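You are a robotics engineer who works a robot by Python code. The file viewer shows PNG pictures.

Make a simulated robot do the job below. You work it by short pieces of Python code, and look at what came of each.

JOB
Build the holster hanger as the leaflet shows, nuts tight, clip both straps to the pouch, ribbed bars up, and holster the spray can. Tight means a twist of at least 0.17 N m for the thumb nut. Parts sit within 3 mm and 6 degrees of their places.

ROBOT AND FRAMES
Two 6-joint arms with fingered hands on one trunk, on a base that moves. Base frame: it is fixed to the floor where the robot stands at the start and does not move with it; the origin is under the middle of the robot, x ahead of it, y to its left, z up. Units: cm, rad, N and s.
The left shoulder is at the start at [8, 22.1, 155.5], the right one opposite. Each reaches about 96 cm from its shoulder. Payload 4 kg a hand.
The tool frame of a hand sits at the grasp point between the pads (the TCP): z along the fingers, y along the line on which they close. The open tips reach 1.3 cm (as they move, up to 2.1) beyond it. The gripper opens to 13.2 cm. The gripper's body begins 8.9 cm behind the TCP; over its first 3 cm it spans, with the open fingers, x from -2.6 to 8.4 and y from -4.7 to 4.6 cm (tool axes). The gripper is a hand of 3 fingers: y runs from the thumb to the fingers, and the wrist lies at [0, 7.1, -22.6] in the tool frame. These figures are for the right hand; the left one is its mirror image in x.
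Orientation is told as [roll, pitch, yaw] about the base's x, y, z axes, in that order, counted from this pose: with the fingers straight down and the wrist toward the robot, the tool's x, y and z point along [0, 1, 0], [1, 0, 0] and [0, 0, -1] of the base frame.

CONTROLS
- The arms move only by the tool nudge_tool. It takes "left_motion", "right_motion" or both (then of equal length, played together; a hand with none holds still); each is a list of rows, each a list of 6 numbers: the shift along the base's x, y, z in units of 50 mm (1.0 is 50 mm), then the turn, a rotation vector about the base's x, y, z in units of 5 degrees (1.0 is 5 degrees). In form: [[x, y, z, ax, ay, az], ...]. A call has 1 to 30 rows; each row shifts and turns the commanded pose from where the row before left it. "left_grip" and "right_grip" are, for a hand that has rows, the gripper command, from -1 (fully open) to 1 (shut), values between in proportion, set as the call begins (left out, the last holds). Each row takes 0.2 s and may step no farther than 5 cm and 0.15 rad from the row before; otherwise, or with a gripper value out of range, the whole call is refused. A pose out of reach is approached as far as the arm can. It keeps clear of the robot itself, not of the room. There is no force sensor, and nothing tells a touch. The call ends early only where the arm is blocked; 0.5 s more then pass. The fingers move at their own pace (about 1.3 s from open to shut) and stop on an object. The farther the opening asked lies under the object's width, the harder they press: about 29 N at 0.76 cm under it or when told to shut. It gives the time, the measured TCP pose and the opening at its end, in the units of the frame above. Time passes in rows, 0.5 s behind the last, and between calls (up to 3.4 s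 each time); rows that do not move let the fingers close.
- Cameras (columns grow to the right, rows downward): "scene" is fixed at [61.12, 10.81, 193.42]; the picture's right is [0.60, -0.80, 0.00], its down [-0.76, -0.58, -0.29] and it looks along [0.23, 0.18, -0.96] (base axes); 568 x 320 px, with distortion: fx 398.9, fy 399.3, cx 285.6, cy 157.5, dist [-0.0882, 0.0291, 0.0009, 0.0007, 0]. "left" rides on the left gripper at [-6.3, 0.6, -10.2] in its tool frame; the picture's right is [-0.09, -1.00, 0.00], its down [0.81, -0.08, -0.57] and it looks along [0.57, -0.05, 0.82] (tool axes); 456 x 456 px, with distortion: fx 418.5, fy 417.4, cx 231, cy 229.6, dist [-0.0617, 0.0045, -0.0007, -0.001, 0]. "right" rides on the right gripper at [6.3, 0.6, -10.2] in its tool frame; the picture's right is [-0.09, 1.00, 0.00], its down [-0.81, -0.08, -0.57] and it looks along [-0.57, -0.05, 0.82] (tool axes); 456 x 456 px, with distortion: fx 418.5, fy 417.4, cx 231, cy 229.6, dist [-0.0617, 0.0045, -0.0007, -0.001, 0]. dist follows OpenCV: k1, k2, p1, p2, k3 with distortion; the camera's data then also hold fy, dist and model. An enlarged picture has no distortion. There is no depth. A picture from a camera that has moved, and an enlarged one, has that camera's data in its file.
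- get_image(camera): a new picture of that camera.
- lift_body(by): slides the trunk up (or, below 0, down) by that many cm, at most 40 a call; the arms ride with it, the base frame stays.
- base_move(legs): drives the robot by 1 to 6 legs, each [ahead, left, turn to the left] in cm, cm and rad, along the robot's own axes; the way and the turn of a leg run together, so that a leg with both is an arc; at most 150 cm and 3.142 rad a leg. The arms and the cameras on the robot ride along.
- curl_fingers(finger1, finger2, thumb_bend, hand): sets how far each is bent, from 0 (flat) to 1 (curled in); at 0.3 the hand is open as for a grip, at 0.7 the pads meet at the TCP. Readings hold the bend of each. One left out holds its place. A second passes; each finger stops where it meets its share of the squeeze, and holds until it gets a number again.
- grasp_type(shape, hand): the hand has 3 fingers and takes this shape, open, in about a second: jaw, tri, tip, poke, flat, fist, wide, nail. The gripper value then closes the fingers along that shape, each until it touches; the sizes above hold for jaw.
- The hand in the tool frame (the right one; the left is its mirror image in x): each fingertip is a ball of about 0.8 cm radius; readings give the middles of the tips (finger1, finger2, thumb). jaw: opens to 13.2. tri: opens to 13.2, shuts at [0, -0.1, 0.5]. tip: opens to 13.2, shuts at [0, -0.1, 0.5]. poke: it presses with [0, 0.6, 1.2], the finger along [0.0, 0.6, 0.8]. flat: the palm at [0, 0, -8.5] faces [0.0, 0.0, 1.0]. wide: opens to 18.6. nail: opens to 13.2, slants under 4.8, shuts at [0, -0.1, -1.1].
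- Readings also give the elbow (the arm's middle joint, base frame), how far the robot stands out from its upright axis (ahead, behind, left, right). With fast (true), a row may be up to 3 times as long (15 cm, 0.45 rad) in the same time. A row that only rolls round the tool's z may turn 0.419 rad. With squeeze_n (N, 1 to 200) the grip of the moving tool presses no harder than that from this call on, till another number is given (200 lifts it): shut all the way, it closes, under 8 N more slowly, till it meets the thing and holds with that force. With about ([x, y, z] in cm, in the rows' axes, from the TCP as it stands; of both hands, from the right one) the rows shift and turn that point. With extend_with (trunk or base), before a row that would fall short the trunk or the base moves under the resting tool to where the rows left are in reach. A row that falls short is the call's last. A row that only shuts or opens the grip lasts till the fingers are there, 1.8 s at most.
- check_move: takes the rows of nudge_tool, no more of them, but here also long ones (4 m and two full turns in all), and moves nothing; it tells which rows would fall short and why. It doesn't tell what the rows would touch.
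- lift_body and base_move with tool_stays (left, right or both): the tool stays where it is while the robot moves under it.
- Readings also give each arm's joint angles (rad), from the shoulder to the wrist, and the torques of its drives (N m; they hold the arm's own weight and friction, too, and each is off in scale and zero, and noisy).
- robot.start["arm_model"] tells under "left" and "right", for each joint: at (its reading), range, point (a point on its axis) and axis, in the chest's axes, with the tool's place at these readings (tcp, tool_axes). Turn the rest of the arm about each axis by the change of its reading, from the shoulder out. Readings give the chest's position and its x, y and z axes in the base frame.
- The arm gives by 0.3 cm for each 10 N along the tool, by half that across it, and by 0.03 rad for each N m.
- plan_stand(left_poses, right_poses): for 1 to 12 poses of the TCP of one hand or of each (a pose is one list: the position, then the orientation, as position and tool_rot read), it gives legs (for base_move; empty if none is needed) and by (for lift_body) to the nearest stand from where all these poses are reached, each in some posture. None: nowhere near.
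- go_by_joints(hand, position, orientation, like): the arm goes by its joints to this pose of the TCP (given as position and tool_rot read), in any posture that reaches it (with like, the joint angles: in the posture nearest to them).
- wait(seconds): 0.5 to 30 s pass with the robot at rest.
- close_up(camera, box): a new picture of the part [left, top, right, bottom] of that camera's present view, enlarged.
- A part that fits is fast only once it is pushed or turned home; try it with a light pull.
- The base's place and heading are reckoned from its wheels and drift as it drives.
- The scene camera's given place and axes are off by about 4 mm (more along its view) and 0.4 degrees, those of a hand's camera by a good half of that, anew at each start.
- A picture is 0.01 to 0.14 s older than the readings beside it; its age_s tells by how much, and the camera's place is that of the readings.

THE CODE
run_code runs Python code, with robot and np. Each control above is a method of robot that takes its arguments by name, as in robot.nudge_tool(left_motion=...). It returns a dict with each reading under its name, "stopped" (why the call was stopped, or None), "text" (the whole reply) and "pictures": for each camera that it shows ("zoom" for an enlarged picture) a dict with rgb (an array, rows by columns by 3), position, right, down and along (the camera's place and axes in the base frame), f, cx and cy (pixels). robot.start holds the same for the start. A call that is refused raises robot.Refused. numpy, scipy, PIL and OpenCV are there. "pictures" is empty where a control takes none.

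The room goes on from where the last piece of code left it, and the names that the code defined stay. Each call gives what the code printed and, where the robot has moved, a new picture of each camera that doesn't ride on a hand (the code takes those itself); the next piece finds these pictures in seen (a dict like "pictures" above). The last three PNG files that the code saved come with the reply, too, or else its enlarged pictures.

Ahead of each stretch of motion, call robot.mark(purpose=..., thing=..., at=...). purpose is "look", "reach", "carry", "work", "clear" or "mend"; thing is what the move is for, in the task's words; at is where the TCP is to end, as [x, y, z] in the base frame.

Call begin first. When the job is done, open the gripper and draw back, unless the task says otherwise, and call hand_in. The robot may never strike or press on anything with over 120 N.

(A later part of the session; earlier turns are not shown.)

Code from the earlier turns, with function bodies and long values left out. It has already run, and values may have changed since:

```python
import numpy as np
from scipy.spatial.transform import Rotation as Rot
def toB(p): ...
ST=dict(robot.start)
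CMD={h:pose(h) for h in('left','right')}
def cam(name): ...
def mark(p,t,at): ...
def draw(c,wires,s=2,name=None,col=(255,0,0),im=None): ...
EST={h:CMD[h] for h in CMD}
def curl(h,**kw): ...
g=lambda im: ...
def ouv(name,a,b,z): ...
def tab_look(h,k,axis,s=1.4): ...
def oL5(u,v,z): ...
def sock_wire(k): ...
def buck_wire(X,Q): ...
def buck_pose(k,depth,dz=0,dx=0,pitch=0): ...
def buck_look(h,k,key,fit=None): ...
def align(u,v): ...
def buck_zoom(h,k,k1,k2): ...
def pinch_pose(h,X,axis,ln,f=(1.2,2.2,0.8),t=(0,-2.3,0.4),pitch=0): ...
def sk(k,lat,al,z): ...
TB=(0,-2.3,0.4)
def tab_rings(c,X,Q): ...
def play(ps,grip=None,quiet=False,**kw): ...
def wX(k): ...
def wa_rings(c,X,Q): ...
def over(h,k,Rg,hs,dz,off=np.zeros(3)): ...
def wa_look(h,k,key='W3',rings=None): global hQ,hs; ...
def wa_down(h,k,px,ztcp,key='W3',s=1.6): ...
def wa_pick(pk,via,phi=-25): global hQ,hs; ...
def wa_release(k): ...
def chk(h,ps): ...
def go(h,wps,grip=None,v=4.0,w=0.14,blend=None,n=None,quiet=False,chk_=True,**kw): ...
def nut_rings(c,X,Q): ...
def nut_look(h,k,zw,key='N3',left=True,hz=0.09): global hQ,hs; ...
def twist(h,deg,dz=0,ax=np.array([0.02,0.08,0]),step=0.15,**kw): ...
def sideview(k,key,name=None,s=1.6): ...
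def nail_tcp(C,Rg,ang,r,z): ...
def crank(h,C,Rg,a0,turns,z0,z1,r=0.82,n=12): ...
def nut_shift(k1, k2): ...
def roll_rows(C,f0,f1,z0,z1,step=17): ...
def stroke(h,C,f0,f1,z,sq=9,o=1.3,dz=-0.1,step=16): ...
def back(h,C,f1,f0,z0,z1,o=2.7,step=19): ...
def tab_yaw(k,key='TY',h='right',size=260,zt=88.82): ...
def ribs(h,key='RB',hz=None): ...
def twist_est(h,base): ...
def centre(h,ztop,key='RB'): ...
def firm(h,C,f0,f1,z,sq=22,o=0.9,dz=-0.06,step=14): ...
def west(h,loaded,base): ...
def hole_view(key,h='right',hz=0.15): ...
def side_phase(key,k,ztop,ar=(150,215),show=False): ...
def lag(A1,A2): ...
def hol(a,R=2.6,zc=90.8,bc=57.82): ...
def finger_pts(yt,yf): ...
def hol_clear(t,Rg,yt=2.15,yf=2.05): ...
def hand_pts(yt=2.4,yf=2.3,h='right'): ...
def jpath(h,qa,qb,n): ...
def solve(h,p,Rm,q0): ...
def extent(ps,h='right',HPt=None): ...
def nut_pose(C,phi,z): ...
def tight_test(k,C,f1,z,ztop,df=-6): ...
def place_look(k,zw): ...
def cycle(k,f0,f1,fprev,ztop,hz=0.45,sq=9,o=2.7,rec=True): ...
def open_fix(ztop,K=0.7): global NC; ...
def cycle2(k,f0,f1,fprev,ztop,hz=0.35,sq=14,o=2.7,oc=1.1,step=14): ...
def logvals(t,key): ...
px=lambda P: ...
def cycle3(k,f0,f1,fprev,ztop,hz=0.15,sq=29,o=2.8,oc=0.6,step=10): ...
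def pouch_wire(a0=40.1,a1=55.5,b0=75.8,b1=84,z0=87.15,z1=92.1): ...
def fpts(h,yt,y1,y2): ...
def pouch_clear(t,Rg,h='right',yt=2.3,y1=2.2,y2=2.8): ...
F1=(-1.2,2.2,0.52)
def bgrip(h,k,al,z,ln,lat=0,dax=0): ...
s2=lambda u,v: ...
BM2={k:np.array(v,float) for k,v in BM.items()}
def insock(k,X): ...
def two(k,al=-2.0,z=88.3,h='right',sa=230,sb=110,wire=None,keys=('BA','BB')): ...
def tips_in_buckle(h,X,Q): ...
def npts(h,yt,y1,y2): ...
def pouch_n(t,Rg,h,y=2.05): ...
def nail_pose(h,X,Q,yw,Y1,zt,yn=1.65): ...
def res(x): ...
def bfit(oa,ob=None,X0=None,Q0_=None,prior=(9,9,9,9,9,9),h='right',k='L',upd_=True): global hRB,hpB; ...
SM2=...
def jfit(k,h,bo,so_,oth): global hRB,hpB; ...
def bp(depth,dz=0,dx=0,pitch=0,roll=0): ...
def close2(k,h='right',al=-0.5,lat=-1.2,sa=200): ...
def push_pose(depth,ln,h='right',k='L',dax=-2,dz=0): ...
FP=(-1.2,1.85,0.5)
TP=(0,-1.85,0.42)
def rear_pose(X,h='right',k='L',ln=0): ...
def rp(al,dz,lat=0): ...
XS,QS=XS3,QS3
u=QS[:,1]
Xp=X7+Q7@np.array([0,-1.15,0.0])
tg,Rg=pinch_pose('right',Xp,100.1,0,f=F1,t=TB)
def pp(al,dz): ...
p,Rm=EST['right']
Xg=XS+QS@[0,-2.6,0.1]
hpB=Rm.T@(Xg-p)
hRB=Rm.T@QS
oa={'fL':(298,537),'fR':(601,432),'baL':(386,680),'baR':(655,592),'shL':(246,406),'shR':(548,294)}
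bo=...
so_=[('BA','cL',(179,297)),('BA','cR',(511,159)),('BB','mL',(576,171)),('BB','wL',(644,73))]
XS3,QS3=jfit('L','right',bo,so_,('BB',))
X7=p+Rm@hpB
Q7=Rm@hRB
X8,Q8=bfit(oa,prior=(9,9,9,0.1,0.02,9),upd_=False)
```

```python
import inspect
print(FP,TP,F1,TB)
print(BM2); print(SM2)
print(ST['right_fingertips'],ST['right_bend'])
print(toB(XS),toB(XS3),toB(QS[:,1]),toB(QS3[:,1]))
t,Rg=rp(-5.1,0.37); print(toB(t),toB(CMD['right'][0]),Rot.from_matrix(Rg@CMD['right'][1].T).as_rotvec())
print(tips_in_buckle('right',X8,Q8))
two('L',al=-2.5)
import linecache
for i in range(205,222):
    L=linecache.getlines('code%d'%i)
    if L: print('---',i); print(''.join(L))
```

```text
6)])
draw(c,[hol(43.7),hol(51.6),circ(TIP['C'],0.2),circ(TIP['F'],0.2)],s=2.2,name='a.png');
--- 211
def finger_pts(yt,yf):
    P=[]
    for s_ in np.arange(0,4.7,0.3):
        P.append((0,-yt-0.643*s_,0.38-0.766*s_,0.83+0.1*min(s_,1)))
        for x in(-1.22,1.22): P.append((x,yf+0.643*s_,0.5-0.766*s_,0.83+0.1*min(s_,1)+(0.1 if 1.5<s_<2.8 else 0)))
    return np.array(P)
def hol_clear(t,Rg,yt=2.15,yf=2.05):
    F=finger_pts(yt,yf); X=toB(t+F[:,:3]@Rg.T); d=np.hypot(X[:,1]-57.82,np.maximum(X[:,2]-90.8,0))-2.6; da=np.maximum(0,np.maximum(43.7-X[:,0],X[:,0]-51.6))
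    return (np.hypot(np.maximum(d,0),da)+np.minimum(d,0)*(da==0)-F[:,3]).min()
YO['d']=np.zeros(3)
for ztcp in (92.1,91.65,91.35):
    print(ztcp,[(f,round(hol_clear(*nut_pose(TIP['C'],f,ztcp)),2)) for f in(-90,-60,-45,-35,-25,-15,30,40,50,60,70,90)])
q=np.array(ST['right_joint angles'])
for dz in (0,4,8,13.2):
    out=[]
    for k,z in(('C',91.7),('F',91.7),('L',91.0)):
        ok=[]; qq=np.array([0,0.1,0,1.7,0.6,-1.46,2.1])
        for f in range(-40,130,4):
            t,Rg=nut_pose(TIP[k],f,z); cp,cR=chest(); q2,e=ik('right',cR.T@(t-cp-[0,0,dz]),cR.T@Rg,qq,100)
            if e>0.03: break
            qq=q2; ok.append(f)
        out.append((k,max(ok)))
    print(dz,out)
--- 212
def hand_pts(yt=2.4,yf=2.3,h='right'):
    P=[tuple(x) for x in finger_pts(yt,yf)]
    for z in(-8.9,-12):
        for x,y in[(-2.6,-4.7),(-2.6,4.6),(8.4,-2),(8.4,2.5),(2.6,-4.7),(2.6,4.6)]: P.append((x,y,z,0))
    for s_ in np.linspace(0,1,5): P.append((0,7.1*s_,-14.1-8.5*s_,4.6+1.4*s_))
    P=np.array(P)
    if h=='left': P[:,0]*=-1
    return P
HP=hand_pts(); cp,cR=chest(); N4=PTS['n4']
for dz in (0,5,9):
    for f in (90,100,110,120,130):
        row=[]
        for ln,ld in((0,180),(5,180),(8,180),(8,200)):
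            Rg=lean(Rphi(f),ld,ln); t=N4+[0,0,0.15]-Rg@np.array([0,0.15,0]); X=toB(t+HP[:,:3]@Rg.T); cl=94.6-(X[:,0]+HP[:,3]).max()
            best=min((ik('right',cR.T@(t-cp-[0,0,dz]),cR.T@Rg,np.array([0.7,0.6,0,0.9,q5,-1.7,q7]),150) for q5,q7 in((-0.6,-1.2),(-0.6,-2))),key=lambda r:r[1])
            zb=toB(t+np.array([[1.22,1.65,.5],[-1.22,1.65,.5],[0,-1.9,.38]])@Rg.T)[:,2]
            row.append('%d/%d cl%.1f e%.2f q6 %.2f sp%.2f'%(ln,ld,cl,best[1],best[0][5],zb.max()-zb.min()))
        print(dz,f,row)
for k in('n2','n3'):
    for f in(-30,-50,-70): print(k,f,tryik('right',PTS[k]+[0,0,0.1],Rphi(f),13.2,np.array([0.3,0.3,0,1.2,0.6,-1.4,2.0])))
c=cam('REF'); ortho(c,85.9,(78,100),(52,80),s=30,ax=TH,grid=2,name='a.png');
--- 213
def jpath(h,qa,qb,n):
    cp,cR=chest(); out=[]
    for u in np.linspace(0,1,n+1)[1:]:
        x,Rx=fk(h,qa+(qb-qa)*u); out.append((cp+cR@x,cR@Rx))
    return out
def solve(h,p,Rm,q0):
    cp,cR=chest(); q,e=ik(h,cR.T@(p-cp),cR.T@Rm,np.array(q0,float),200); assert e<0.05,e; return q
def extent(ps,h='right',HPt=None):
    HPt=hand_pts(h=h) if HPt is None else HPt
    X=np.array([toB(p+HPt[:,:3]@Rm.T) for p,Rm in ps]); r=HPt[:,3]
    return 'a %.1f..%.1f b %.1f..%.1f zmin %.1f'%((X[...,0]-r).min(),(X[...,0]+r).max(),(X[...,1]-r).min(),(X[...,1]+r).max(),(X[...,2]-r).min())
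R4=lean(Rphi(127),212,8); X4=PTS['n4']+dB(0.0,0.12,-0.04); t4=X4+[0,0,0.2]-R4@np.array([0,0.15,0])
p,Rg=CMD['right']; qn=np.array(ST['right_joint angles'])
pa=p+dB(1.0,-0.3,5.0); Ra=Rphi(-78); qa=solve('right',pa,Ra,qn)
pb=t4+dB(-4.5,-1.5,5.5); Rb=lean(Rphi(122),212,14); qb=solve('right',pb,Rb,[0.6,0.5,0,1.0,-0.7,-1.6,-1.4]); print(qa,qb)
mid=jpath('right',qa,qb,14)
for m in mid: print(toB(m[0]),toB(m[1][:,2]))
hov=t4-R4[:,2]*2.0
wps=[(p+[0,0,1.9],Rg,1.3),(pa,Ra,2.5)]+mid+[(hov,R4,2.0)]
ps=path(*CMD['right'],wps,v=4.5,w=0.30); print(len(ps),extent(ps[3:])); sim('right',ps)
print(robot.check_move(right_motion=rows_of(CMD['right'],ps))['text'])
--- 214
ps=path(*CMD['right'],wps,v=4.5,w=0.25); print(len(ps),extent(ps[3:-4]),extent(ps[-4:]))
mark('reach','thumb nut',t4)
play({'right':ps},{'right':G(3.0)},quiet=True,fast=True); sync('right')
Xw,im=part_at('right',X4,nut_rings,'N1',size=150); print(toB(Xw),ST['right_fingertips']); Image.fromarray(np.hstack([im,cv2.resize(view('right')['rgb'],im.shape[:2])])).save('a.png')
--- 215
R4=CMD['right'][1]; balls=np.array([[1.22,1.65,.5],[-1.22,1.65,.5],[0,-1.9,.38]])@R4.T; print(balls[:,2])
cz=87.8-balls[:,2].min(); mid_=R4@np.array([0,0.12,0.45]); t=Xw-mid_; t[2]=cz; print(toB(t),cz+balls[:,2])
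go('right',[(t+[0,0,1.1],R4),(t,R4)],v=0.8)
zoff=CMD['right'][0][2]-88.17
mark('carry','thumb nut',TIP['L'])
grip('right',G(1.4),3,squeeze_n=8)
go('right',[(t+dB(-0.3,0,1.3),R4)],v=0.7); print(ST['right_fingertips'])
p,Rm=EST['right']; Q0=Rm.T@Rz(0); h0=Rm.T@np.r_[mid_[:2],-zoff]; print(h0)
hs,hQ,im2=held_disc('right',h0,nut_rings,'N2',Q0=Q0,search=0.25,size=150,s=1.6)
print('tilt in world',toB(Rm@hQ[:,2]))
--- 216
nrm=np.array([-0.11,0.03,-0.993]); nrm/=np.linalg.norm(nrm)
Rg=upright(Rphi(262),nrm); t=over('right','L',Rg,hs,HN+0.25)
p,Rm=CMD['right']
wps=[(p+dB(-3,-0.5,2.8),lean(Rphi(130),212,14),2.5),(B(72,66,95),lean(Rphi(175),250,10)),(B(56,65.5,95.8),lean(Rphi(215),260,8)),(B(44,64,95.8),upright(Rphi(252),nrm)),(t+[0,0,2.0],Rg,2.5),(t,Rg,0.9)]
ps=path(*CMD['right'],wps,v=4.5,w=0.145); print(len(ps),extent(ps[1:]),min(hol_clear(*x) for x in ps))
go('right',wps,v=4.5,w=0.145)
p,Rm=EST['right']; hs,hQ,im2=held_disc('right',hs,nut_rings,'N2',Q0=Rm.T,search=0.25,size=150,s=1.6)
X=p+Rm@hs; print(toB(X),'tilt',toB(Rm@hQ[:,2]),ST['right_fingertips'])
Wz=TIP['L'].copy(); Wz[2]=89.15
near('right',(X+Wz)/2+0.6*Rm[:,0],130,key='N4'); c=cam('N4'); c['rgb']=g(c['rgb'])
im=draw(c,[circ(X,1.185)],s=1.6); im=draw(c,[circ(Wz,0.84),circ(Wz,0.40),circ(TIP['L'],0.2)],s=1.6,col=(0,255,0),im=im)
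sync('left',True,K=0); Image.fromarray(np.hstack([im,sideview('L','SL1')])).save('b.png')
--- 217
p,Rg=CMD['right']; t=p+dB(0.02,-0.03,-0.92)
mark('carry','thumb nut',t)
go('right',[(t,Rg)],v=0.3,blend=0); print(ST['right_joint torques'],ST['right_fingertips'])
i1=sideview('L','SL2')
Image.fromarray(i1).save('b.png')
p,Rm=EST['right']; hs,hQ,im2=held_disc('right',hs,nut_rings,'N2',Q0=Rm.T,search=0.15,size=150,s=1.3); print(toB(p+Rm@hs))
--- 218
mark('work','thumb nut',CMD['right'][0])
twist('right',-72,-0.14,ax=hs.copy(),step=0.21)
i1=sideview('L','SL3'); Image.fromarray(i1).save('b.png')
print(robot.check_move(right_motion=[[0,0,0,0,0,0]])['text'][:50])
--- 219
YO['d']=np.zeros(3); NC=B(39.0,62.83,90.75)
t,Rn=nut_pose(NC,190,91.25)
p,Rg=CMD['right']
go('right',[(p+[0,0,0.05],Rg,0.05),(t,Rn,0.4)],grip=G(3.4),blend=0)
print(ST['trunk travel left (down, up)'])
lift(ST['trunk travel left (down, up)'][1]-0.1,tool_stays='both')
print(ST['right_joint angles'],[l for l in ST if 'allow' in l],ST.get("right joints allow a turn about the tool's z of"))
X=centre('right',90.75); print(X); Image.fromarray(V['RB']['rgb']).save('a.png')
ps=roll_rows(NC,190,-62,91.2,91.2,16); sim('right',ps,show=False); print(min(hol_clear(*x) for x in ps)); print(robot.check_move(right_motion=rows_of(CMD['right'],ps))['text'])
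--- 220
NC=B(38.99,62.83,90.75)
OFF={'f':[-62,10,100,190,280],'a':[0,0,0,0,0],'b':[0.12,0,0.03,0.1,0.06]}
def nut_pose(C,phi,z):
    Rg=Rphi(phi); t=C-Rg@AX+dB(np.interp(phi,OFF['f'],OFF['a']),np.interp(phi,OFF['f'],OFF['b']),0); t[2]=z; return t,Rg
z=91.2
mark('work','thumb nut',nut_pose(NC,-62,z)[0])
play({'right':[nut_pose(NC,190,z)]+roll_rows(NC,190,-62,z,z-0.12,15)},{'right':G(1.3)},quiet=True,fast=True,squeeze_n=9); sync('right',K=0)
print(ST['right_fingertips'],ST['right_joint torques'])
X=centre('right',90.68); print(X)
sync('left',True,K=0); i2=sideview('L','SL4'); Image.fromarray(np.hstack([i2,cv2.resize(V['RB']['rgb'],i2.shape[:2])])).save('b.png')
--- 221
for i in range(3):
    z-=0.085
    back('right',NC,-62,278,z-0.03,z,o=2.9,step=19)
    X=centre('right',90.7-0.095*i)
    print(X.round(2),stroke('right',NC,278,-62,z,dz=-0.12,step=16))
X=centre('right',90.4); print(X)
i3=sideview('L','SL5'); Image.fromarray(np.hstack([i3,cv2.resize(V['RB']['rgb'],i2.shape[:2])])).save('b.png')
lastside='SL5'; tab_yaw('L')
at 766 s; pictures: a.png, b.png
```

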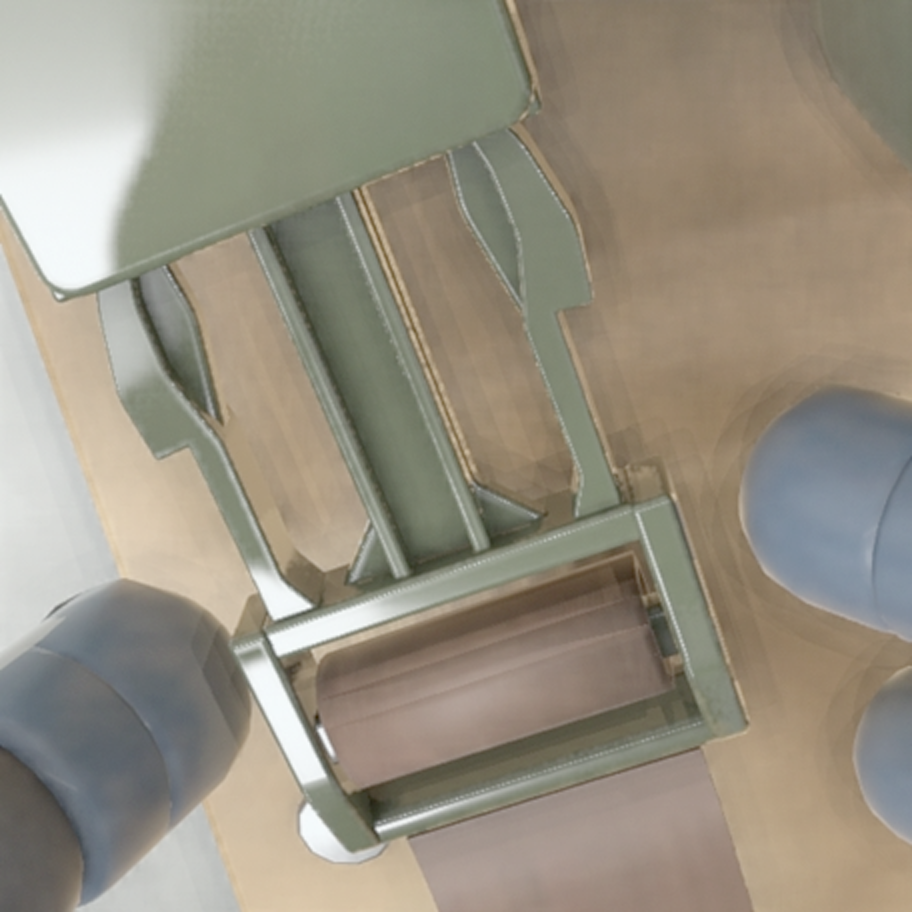

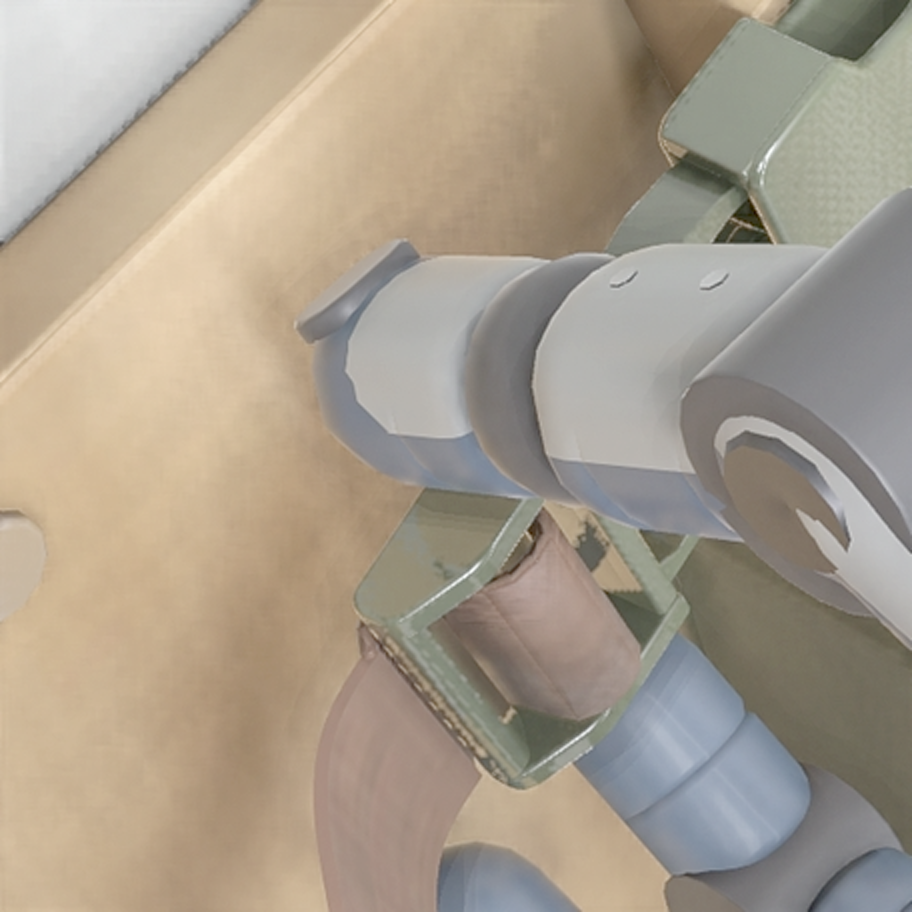

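```python
print(FP,TP,F1,TB)
print({k:np.round(v,2).tolist() for k,v in BM2.items()}); print({k:np.round(v,2).tolist() for k,v in SM2.items()})
print(ST['right_fingertips'],ST['right_bend'])
print(toB(XS),toB(XS3),toB(QS[:,1]),toB(QS3[:,1]))
t,Rg=rp(-5.1,0.37); print(toB(t),toB(CMD['right'][0]),Rot.from_matrix(Rg@CMD['right'][1].T).as_rotvec())
print(tips_in_buckle('right',X8,Q8))
ks=sorted(int(k[4:]) for k in linecache.cache if k.startswith('code') and k[4:].isdigit()); print(ks[-5:])
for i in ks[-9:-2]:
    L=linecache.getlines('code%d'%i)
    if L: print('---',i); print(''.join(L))
```

```text
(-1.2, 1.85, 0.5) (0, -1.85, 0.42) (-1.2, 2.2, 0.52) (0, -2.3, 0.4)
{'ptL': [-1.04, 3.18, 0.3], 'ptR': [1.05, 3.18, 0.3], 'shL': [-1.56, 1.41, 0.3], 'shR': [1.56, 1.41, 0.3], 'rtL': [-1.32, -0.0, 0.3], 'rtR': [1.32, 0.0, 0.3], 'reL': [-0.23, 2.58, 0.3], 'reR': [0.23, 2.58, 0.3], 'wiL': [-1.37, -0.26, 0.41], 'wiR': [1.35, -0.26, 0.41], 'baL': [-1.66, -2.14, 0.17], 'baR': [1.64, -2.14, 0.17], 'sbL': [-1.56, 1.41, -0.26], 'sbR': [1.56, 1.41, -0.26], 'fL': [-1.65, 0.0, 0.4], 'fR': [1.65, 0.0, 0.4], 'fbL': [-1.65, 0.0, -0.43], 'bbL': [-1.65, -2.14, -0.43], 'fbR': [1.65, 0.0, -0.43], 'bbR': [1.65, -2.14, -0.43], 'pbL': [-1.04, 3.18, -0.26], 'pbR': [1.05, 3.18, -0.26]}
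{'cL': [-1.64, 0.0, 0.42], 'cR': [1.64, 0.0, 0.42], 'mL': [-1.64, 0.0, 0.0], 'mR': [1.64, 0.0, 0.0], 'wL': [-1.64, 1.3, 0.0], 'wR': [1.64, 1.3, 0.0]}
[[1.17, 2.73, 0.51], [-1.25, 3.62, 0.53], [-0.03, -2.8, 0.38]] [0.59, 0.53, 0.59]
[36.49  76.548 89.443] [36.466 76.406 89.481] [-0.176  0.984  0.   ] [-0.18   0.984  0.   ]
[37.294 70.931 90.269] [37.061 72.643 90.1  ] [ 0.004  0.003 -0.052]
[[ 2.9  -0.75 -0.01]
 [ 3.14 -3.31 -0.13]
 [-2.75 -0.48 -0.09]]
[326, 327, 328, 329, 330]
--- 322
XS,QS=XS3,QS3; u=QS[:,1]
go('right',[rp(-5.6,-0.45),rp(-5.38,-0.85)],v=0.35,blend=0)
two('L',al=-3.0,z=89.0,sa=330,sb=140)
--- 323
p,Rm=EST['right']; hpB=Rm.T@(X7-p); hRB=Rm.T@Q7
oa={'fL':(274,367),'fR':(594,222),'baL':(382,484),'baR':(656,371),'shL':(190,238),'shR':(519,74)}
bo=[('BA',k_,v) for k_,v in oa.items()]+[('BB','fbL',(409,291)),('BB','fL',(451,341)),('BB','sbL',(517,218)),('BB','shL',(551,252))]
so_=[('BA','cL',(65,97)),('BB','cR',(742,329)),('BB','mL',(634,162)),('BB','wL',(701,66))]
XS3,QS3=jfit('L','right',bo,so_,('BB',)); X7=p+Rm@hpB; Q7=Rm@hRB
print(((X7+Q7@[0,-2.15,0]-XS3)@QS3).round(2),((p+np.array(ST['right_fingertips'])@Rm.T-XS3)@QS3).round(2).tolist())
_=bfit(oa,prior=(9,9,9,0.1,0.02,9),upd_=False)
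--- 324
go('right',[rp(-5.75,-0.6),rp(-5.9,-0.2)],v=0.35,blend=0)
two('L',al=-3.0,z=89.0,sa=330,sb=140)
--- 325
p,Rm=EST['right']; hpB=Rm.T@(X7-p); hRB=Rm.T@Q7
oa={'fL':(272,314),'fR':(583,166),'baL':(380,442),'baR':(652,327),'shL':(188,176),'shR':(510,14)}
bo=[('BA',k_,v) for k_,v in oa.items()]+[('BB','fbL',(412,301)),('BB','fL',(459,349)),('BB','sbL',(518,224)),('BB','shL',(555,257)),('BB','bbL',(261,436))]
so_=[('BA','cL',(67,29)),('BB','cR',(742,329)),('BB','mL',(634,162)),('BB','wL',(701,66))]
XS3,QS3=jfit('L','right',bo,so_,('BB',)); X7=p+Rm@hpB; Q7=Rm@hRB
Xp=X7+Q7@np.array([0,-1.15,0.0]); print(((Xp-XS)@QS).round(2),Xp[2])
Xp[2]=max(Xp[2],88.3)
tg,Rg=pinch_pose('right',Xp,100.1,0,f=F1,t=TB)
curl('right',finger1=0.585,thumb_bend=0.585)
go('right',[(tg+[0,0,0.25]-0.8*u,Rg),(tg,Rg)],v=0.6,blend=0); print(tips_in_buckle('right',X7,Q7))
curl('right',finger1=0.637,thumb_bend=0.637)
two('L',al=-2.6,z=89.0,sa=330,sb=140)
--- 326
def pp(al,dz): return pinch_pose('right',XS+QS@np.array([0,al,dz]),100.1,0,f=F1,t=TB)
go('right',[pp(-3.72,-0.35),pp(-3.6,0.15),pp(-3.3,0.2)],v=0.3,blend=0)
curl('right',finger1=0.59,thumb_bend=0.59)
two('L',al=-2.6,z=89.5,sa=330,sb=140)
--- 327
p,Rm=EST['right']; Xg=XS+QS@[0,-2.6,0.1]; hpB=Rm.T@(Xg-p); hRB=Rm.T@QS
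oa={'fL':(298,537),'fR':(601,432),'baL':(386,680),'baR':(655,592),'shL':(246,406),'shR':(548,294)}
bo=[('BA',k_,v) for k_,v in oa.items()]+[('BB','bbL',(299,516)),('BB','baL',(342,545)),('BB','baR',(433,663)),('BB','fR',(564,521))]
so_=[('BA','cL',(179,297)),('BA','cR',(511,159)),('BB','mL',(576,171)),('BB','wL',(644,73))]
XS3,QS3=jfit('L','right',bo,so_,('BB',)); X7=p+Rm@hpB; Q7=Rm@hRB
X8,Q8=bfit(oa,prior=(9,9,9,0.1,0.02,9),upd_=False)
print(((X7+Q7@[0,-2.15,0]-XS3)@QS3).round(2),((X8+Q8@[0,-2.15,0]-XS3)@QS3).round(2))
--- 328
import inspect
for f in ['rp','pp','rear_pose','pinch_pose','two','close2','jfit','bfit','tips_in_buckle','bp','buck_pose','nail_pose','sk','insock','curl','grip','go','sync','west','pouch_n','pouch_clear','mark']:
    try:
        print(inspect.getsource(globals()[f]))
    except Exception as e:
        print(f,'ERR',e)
at 766 s; pictures: none, as the robot has not moved
```

```python
Xb=(X7+X8)/2
Xr=(X7+Q7@[0,-2.5,0.05]+X8+Q8@[0,-2.5,0.05])/2
print(((Xr-XS)@QS).round(2))
tg,Rg=rear_pose(Xr)
mark('work','left buckle',rp(-2.5,0)[0])
go('right',[(tg,Rg)],v=0.7,blend=0)
curl('right',finger1=0.638,thumb_bend=0.64)
base_t=np.array(ST['right_joint torques'])
two('L',al=-2.6,z=89.5,sa=330,sb=140)
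```

```text
[-0.08 -5.25  0.41]
right at [37.241 70.783 90.309] phi -7.6 miss [-0.004  0.074  0.011] (cam-tcp [-0.062  0.212 -0.123] ) rot [-0.     0.007  0.003] open 4.03 chest 146.65
open 2.04 bend [0.65, 0.53, 0.66] tips [[1.21, 1.78, 0.39], [-1.25, 3.62, 0.53], [-0.01, -1.7, 0.37]]
[[1.21, 1.78, 0.39], [-1.25, 3.62, 0.53], [-0.01, -1.7, 0.37]] [-0.6, 18.89, 0.44, 8.78, 0.66, 0.76, 0.28]
at 768 s; pictures: scene, a.png, b.png
```

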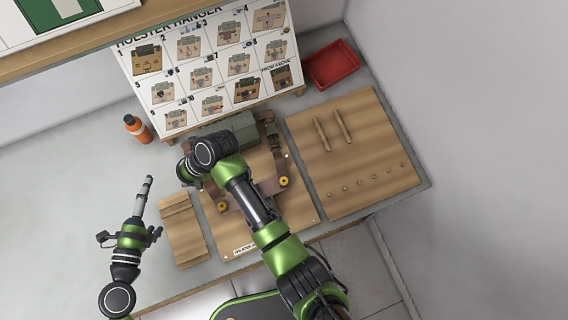

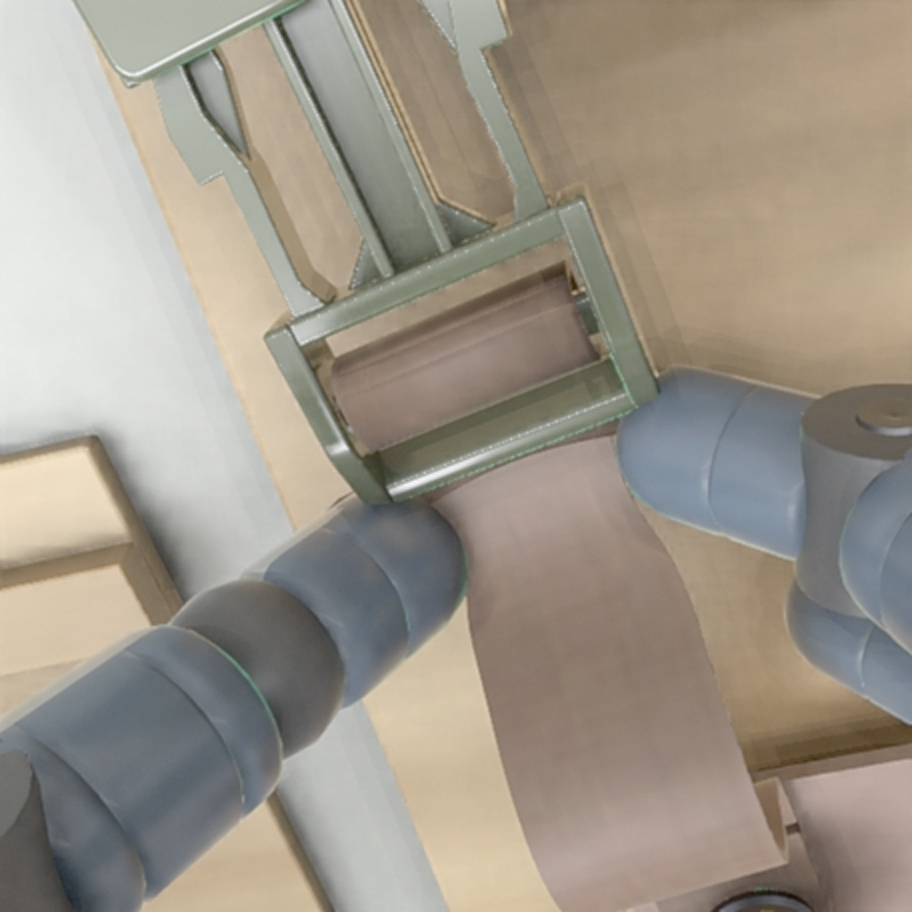

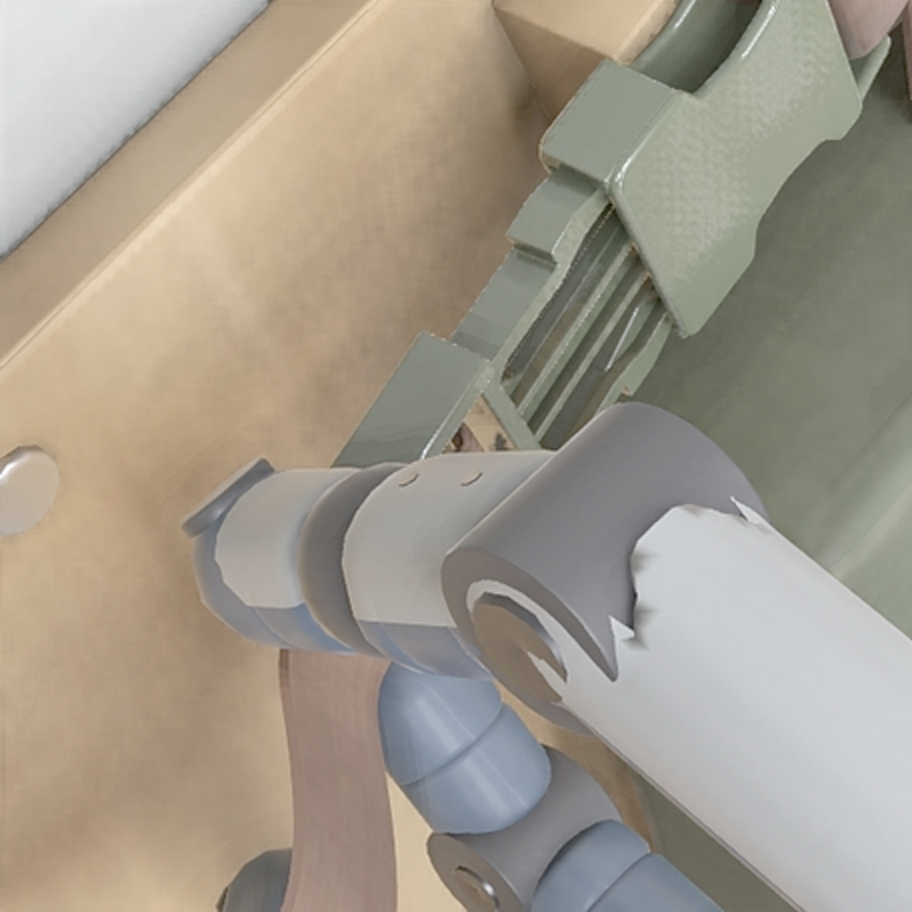

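```python
p,Rm=EST['right']; hpB=Rm.T@(X7+0.3*u-p); hRB=Rm.T@Q7
oa={'fL':(266,335),'fR':(581,196),'baL':(371,503),'baR':(657,393),'shL':(198,182),'shR':(507,36)}
bo=[('BA',k_,v) for k_,v in oa.items()]+[('BB','fbL',(420,331)),('BB','fL',(489,363)),('BB','sbL',(507,235)),('BB','shL',(553,261))]
so_=[('BA','cL',(133,80)),('BB','cR',(690,335)),('BB','cL',(613,187)),('BB','mL',(576,171)),('BB','wL',(644,73))]
XS3,QS3=jfit('L','right',bo,so_,('BB',)); X7=p+Rm@hpB; Q7=Rm@hRB
X8,Q8=bfit(oa,prior=(9,9,9,0.1,0.02,9),upd_=False)
print(((X7+Q7@[0,-2.15,0]-XS3)@QS3).round(2),((X8+Q8@[0,-2.15,0]-XS3)@QS3).round(2))
print(((p+np.array(ST['right_fingertips'])@Rm.T-XS3)@QS3).round(2).tolist())
```

```text
res [-0.1 -1.2 -0.3 -1.4 -0.7  2.1 -0.1 -0.   0.4  1.4  1.3 -0.3  0.5  0.9 -3.3 -0.4  2.4  1.2  0.3 -2.6 -0.1 -0.1  0.   2.9 -2.7 -2.2  0.6 -1.6  2.   1.5] socket shift [-0.11  0.17 -0.23] cam off [4.9 8.7]
tip mid [-0.04  0.76  0.03] tipL [-1.08  0.78  0.04] tipR [1.01 0.75 0.02] front [-0.07 -2.41  0.2 ] pitch,roll,yaw [-3.   0.6 -0.7]
[[1.86, -2.79, 0.38], [2.88, -5.67, 0.11], [-1.83, -2.91, 0.3]]
pos [36.866 74.164 89.457] rot deg [-1.84  -0.61   9.795] res [-0.2 -1.3 -0.4 -0.8 -0.5  0.7 -0.1 -0.2  0.   1.5  1.   0. ]
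front [-0.13 -2.22 89.46] tips [-0.11  0.96 89.35] pitch,roll,yaw [-1.9 -0.4 -0.3]
[[1.86, -2.79, 0.39], [2.88, -5.68, 0.16], [-1.82, -2.91, 0.38]]
[-0.1  -4.56  0.29] [-0.09 -4.55  0.26]
[[1.76, -5.2, 0.68], [2.75, -8.11, 0.56], [-1.93, -5.28, 0.65]]
at 768 s; pictures: none, as the robot has not moved
```

```python
p,Rg=CMD['right']; P0=p.copy()
go('right',[(p-0.36*u+[0,0,-0.03],Rg),(p-0.36*u+[0,0,-0.30],Rg),(p+0.75*u+[0,0,-0.36],Rg)],v=0.3,blend=0)
two('L',al=-2.2,z=89.5,sa=330,sb=140)
print(west('right',ST['right_joint torques'],base_t))
```

```text
sim right rows 6 worst 0.00 margin 0.57 jump 0.02 q [-0.372  0.433  0.     1.198  0.646 -1.412  1.865]
right at [37.128 71.484 89.927] phi -7.8 miss [ 0.095 -0.185 -0.113] (cam-tcp [ 0.051  0.088 -0.008] ) rot [-0.003  0.002  0.001] open 2.48 chest 146.62
[[1.2, 2.0, 0.5], [-1.25, 3.62, 0.53], [-0.01, -1.7, 0.37]] [-2.93, 19.89, 0.35, 9.9, 1.12, 1.18, 0.11]
[ 1.08 -3.16 -0.31 -0.06  0.04 -0.08]
at 770 s; pictures: scene, a.png, b.png
```

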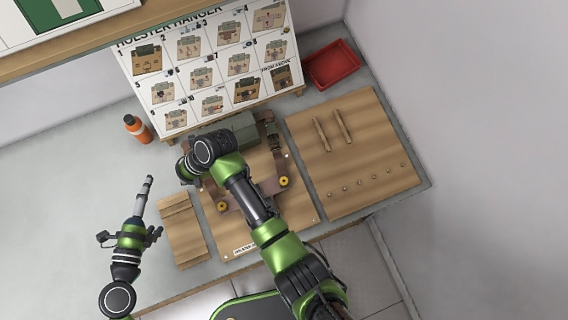

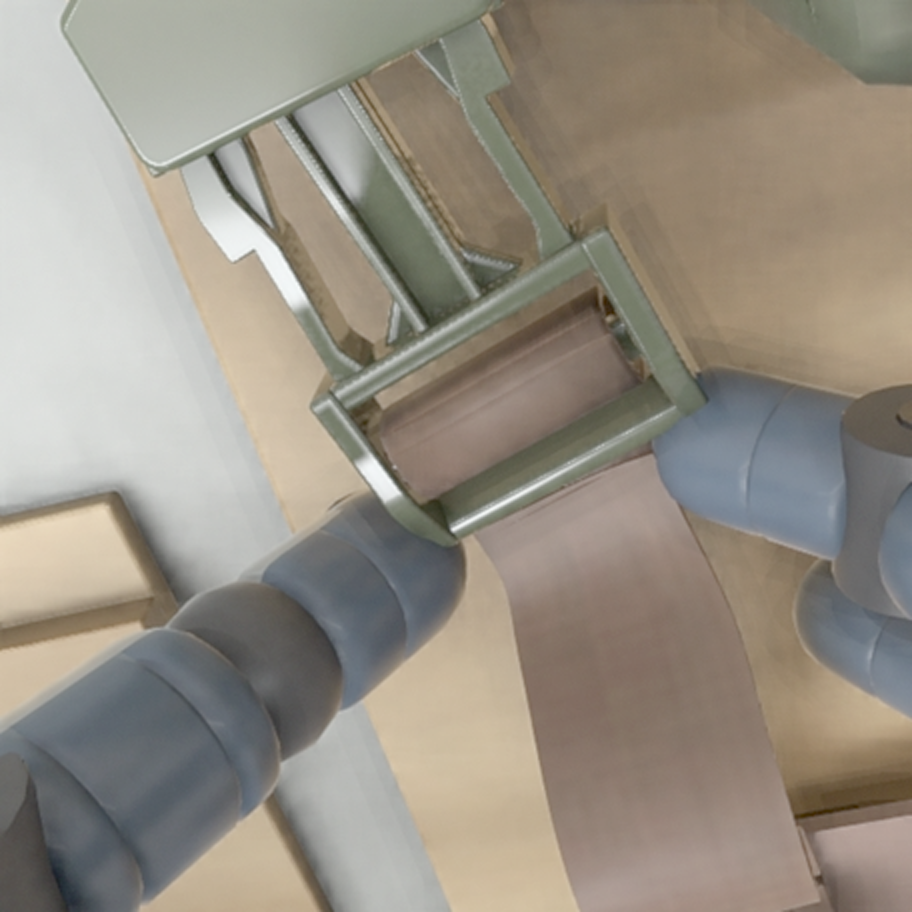

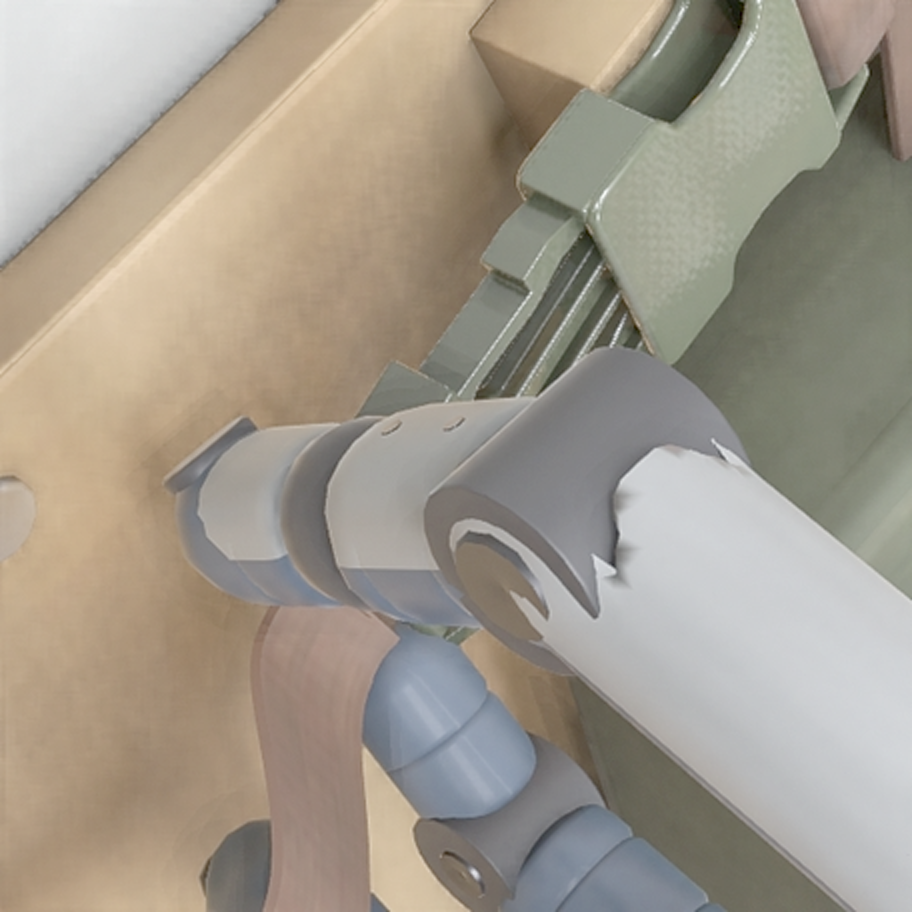

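```python
p,Rm=EST['right']; hpB=Rm.T@(X7+0.3*u-p); hRB=Rm.T@Q7
oa={'fL':(310,404),'fR':(606,227),'baL':(442,546),'baR':(706,401),'shL':(231,261),'shR':(508,82)}
bo=[('BA',k_,v) for k_,v in oa.items()]+[('BB','fbL',(389,361)),('BB','sbL',(481,262)),('BB','shL',(528,291))]
so_=[('BA','cL',(158,171)),('BA','cR',(492,5)),('BB','cR',(669,364)),('BB','cL',(591,213)),('BB','mL',(553,199)),('BB','wL',(619,103))]
XS3,QS3=jfit('L','right',bo,so_,('BB',)); X7=p+Rm@hpB; Q7=Rm@hRB
X8,Q8=bfit(oa,prior=(9,9,9,0.1,0.05,9),upd_=False)
print(((X7+Q7@[0,-2.15,0]-XS3)@QS3).round(2),((X8+Q8@[0,-2.15,0]-XS3)@QS3).round(2))
print(((p+np.array(ST['right_fingertips'])@Rm.T-XS3)@QS3).round(2).tolist())
```

```text
res [ 2.2 -2.1 -1.  -1.  -2.2 -0.8 -0.1  0.6 -0.7  4.6  2.2 -0.4  1.9  1.4  1.6  0.7 -2.6 -3.4 -1.4  1.3  1.1 -1.6 -0.8  3.1 -3.  -1.6  0.7 -2.   2.1  1.6] socket shift [-0.28  0.19 -0.22] cam off [ 4.6 10.7]
tip mid [-0.24  0.96  0.12] tipL [-1.27  0.83  0.09] tipR [0.81 1.1  0.15] front [ 0.18 -2.19  0.04] pitch,roll,yaw [ 1.4 -1.7  7.5]
[[1.65, -2.67, 0.18], [2.05, -5.58, 0.23], [-2.21, -2.16, 0.35]]
pos [36.906 74.457 89.335] rot deg [ 0.917 -2.846 17.998] res [ 2.  -2.6 -1.5 -1.1 -1.9 -0.6  0.7  1.6 -0.8  3.8  1.3 -1.1]
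front [-0.04 -1.94 89.33] tips [-0.48  1.21 89.36] pitch,roll,yaw [ 0.5 -2.9  7.9]
[[1.63, -2.69, 0.07], [2.02, -5.6, 0.06], [-2.22, -2.17, 0.33]]
[ 0.46 -4.32 -0.03] [ 0.48 -4.31  0.04]
[[2.16, -4.62, 0.19], [2.94, -7.45, 0.18], [-1.74, -4.62, 0.25]]
at 770 s; pictures: none, as the robot has not moved
```

```python
def ballw(c,X,r=0.8):
    d=X-np.array(c['position']); d/=np.linalg.norm(d); a=np.cross(d,[0,0,1.]); a/=np.linalg.norm(a); b=np.cross(d,a)
    return np.array([X+r*(a*np.cos(t)+b*np.sin(t)) for t in np.linspace(0,2*np.pi,40)])
def bwire(X,Q):
    L=[['fL','fR','fbR','fbL','fL'],['baL','baR','bbR','bbL','baL'],['fbL','bbL'],['fbR','bbR'],['fL','baL'],['fR','baR'],['shL','sbL'],['ptL','ptR']]
    return [np.array([X+Q@BM2[k] for k in l]) for l in L]
def overlay(X,Q,h='right',keys=('BA','BB')):
    p,Rm=EST[h]; T=p+np.array(ST[h+'_fingertips'])@Rm.T
    for key,nm in zip(keys,('a.png','b.png')):
        c=cam(key); c['rgb']=g(c['rgb']); draw(c,[ballw(c,x) for x in T]+bwire(X,Q),s=2,name=nm)
overlay(X7,Q7)
```

```text
at 770 s; pictures: a.png, b.png
```

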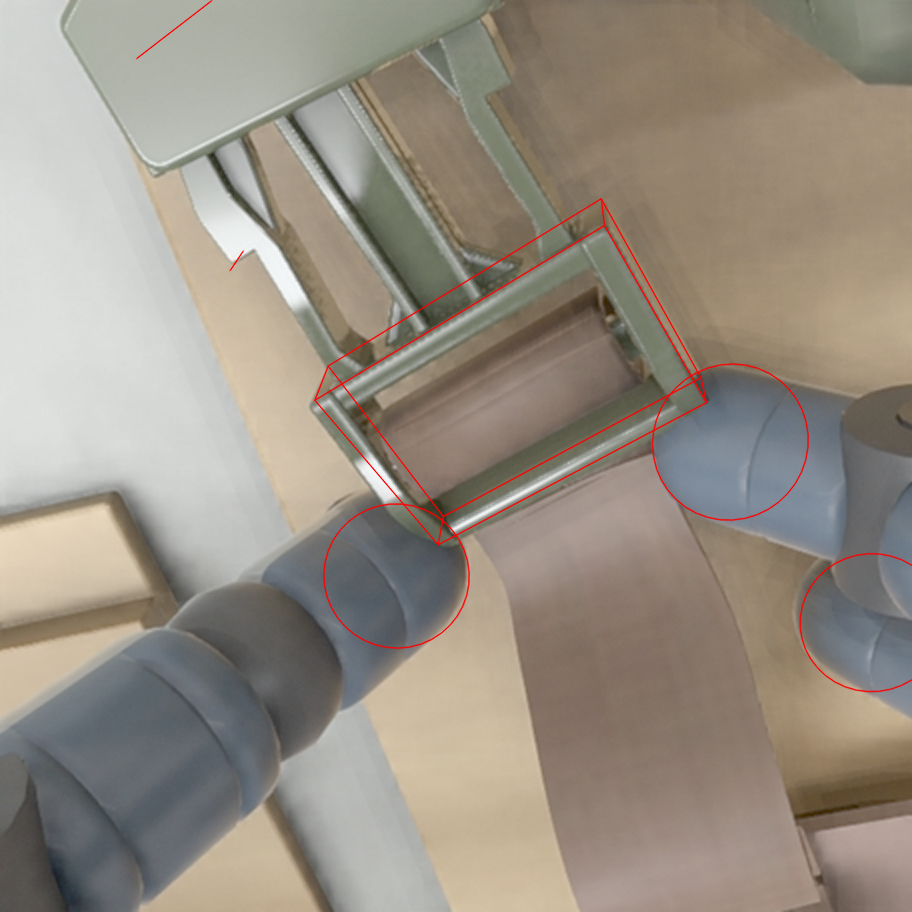

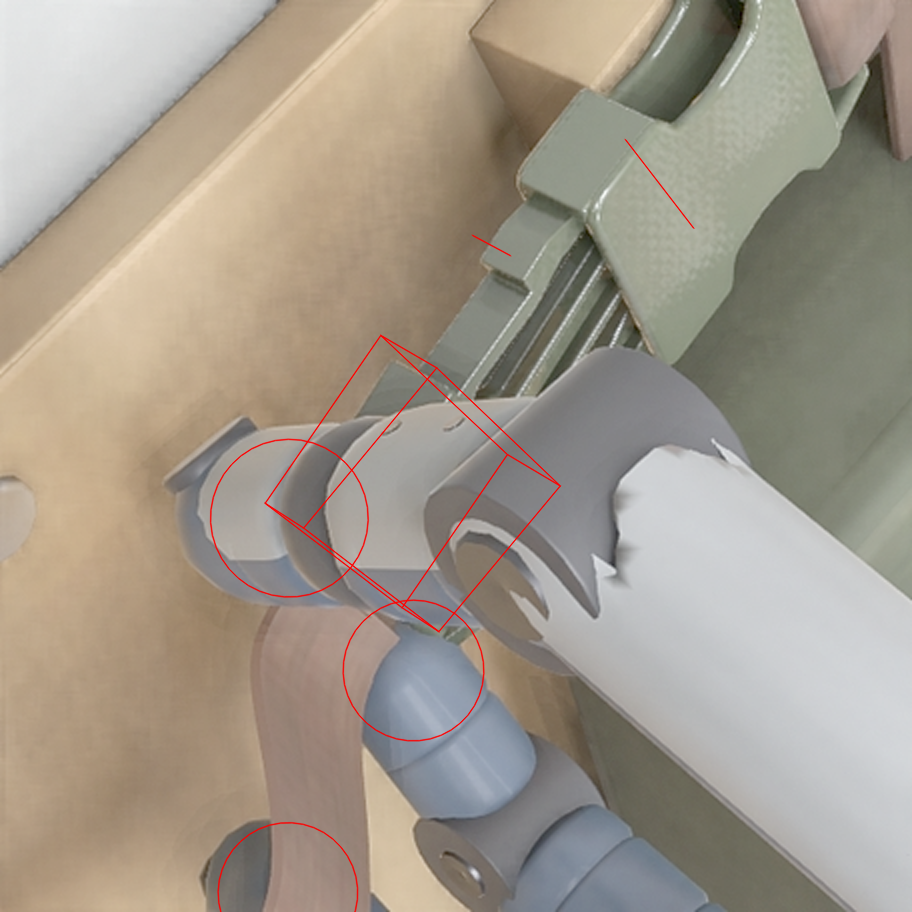

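```python
p,Rg=CMD['right']; P1=p.copy()
mark('mend','left buckle',p-1.0*u)
go('right',[(p-0.3*u+[0,0,0.18],Rg),(p-1.0*u+[0,0,0.22],Rg)],v=0.35,blend=0)
two('L',al=-2.6,z=89.5,sa=330,sb=140)
```

```text
right at [37.287 70.528 90.131] phi -7.7 miss [-0.083  0.142 -0.077] (cam-tcp [-0.012  0.155  0.058] ) rot [0.003 0.001 0.001] open 3.15 chest 146.65
[[1.27, 2.5, 0.72], [-1.25, 3.62, 0.53], [-0.02, -2.08, 0.4]] [-0.93, 17.01, 0.86, 8.85, 0.58, 0.23, 0.37]
at 771 s; pictures: scene, a.png, b.png
```

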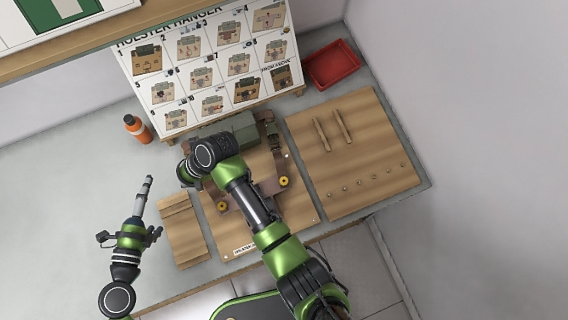

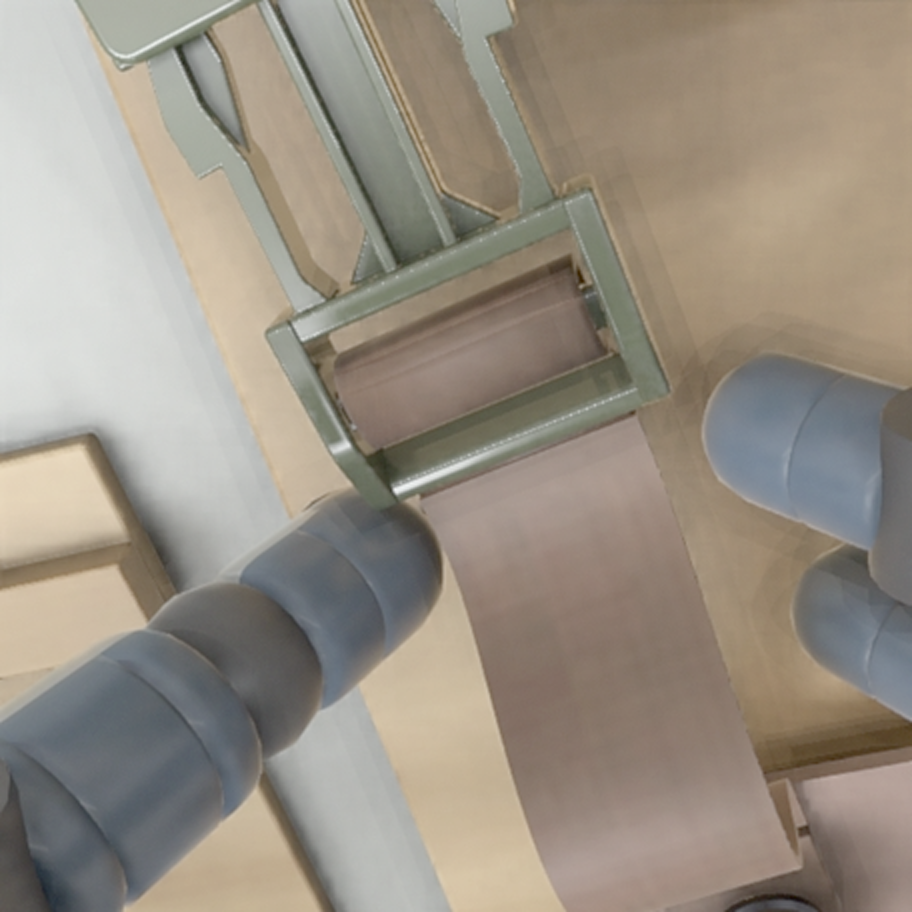

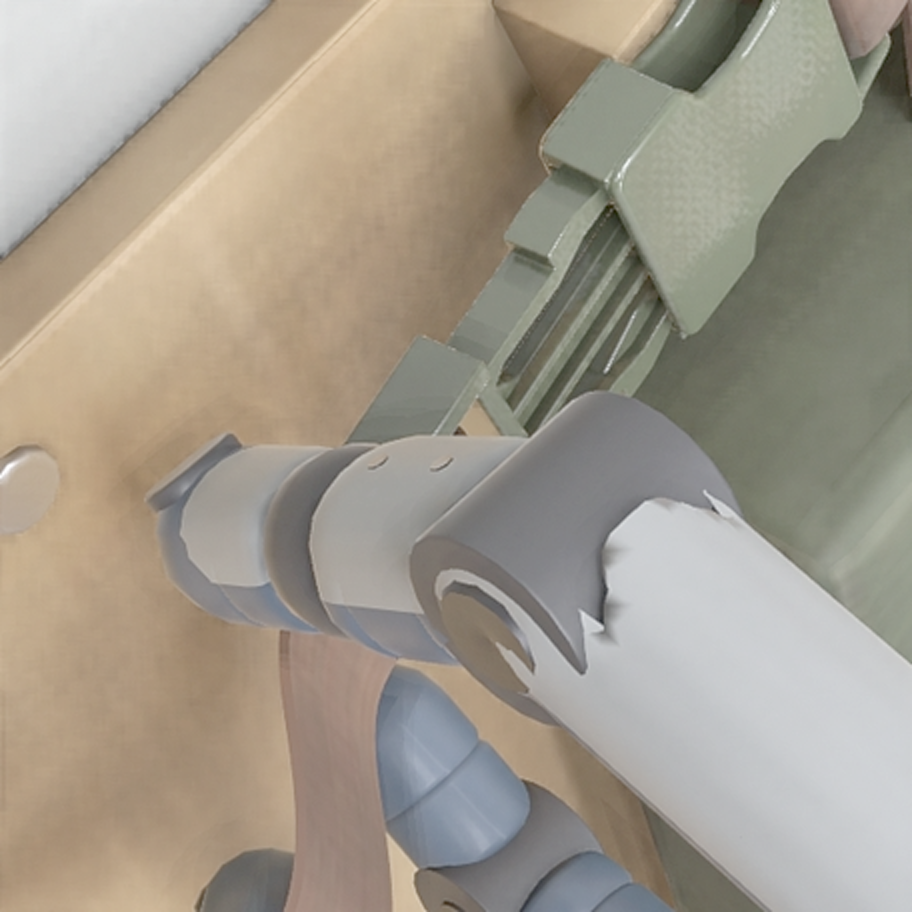

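```python
r=robot.get_image(camera='right'); print(r['text'][:3000])
print([ (k,v) for k,v in ST.items() if k.startswith('right')])
```

```text
taken
[('right_position', [66.71, 43.76, 90.04]), ('right_tool_rot', [0.007, -0.017, -0.64]), ('right_opening', 3.15), ('right_shape', 'fingers'), ('right_bend', [0.59, 0.53, 0.64]), ('right_fingertips', [[1.27, 2.5, 0.72], [-1.25, 3.62, 0.53], [-0.02, -2.08, 0.4]]), ('right_joint angles', [-0.377, 0.386, 0.0, 1.283, 0.642, -1.435, 1.885]), ('right_joint torques', [-0.93, 17.01, 0.86, 8.85, 0.58, 0.23, 0.37]), ('right_elbow', [61.38, 6.83, 113.53]), ("right joints allow a turn about the tool's z of", [0.873, -1.222])]
at 771 s; pictures: none, as the robot has not moved
```

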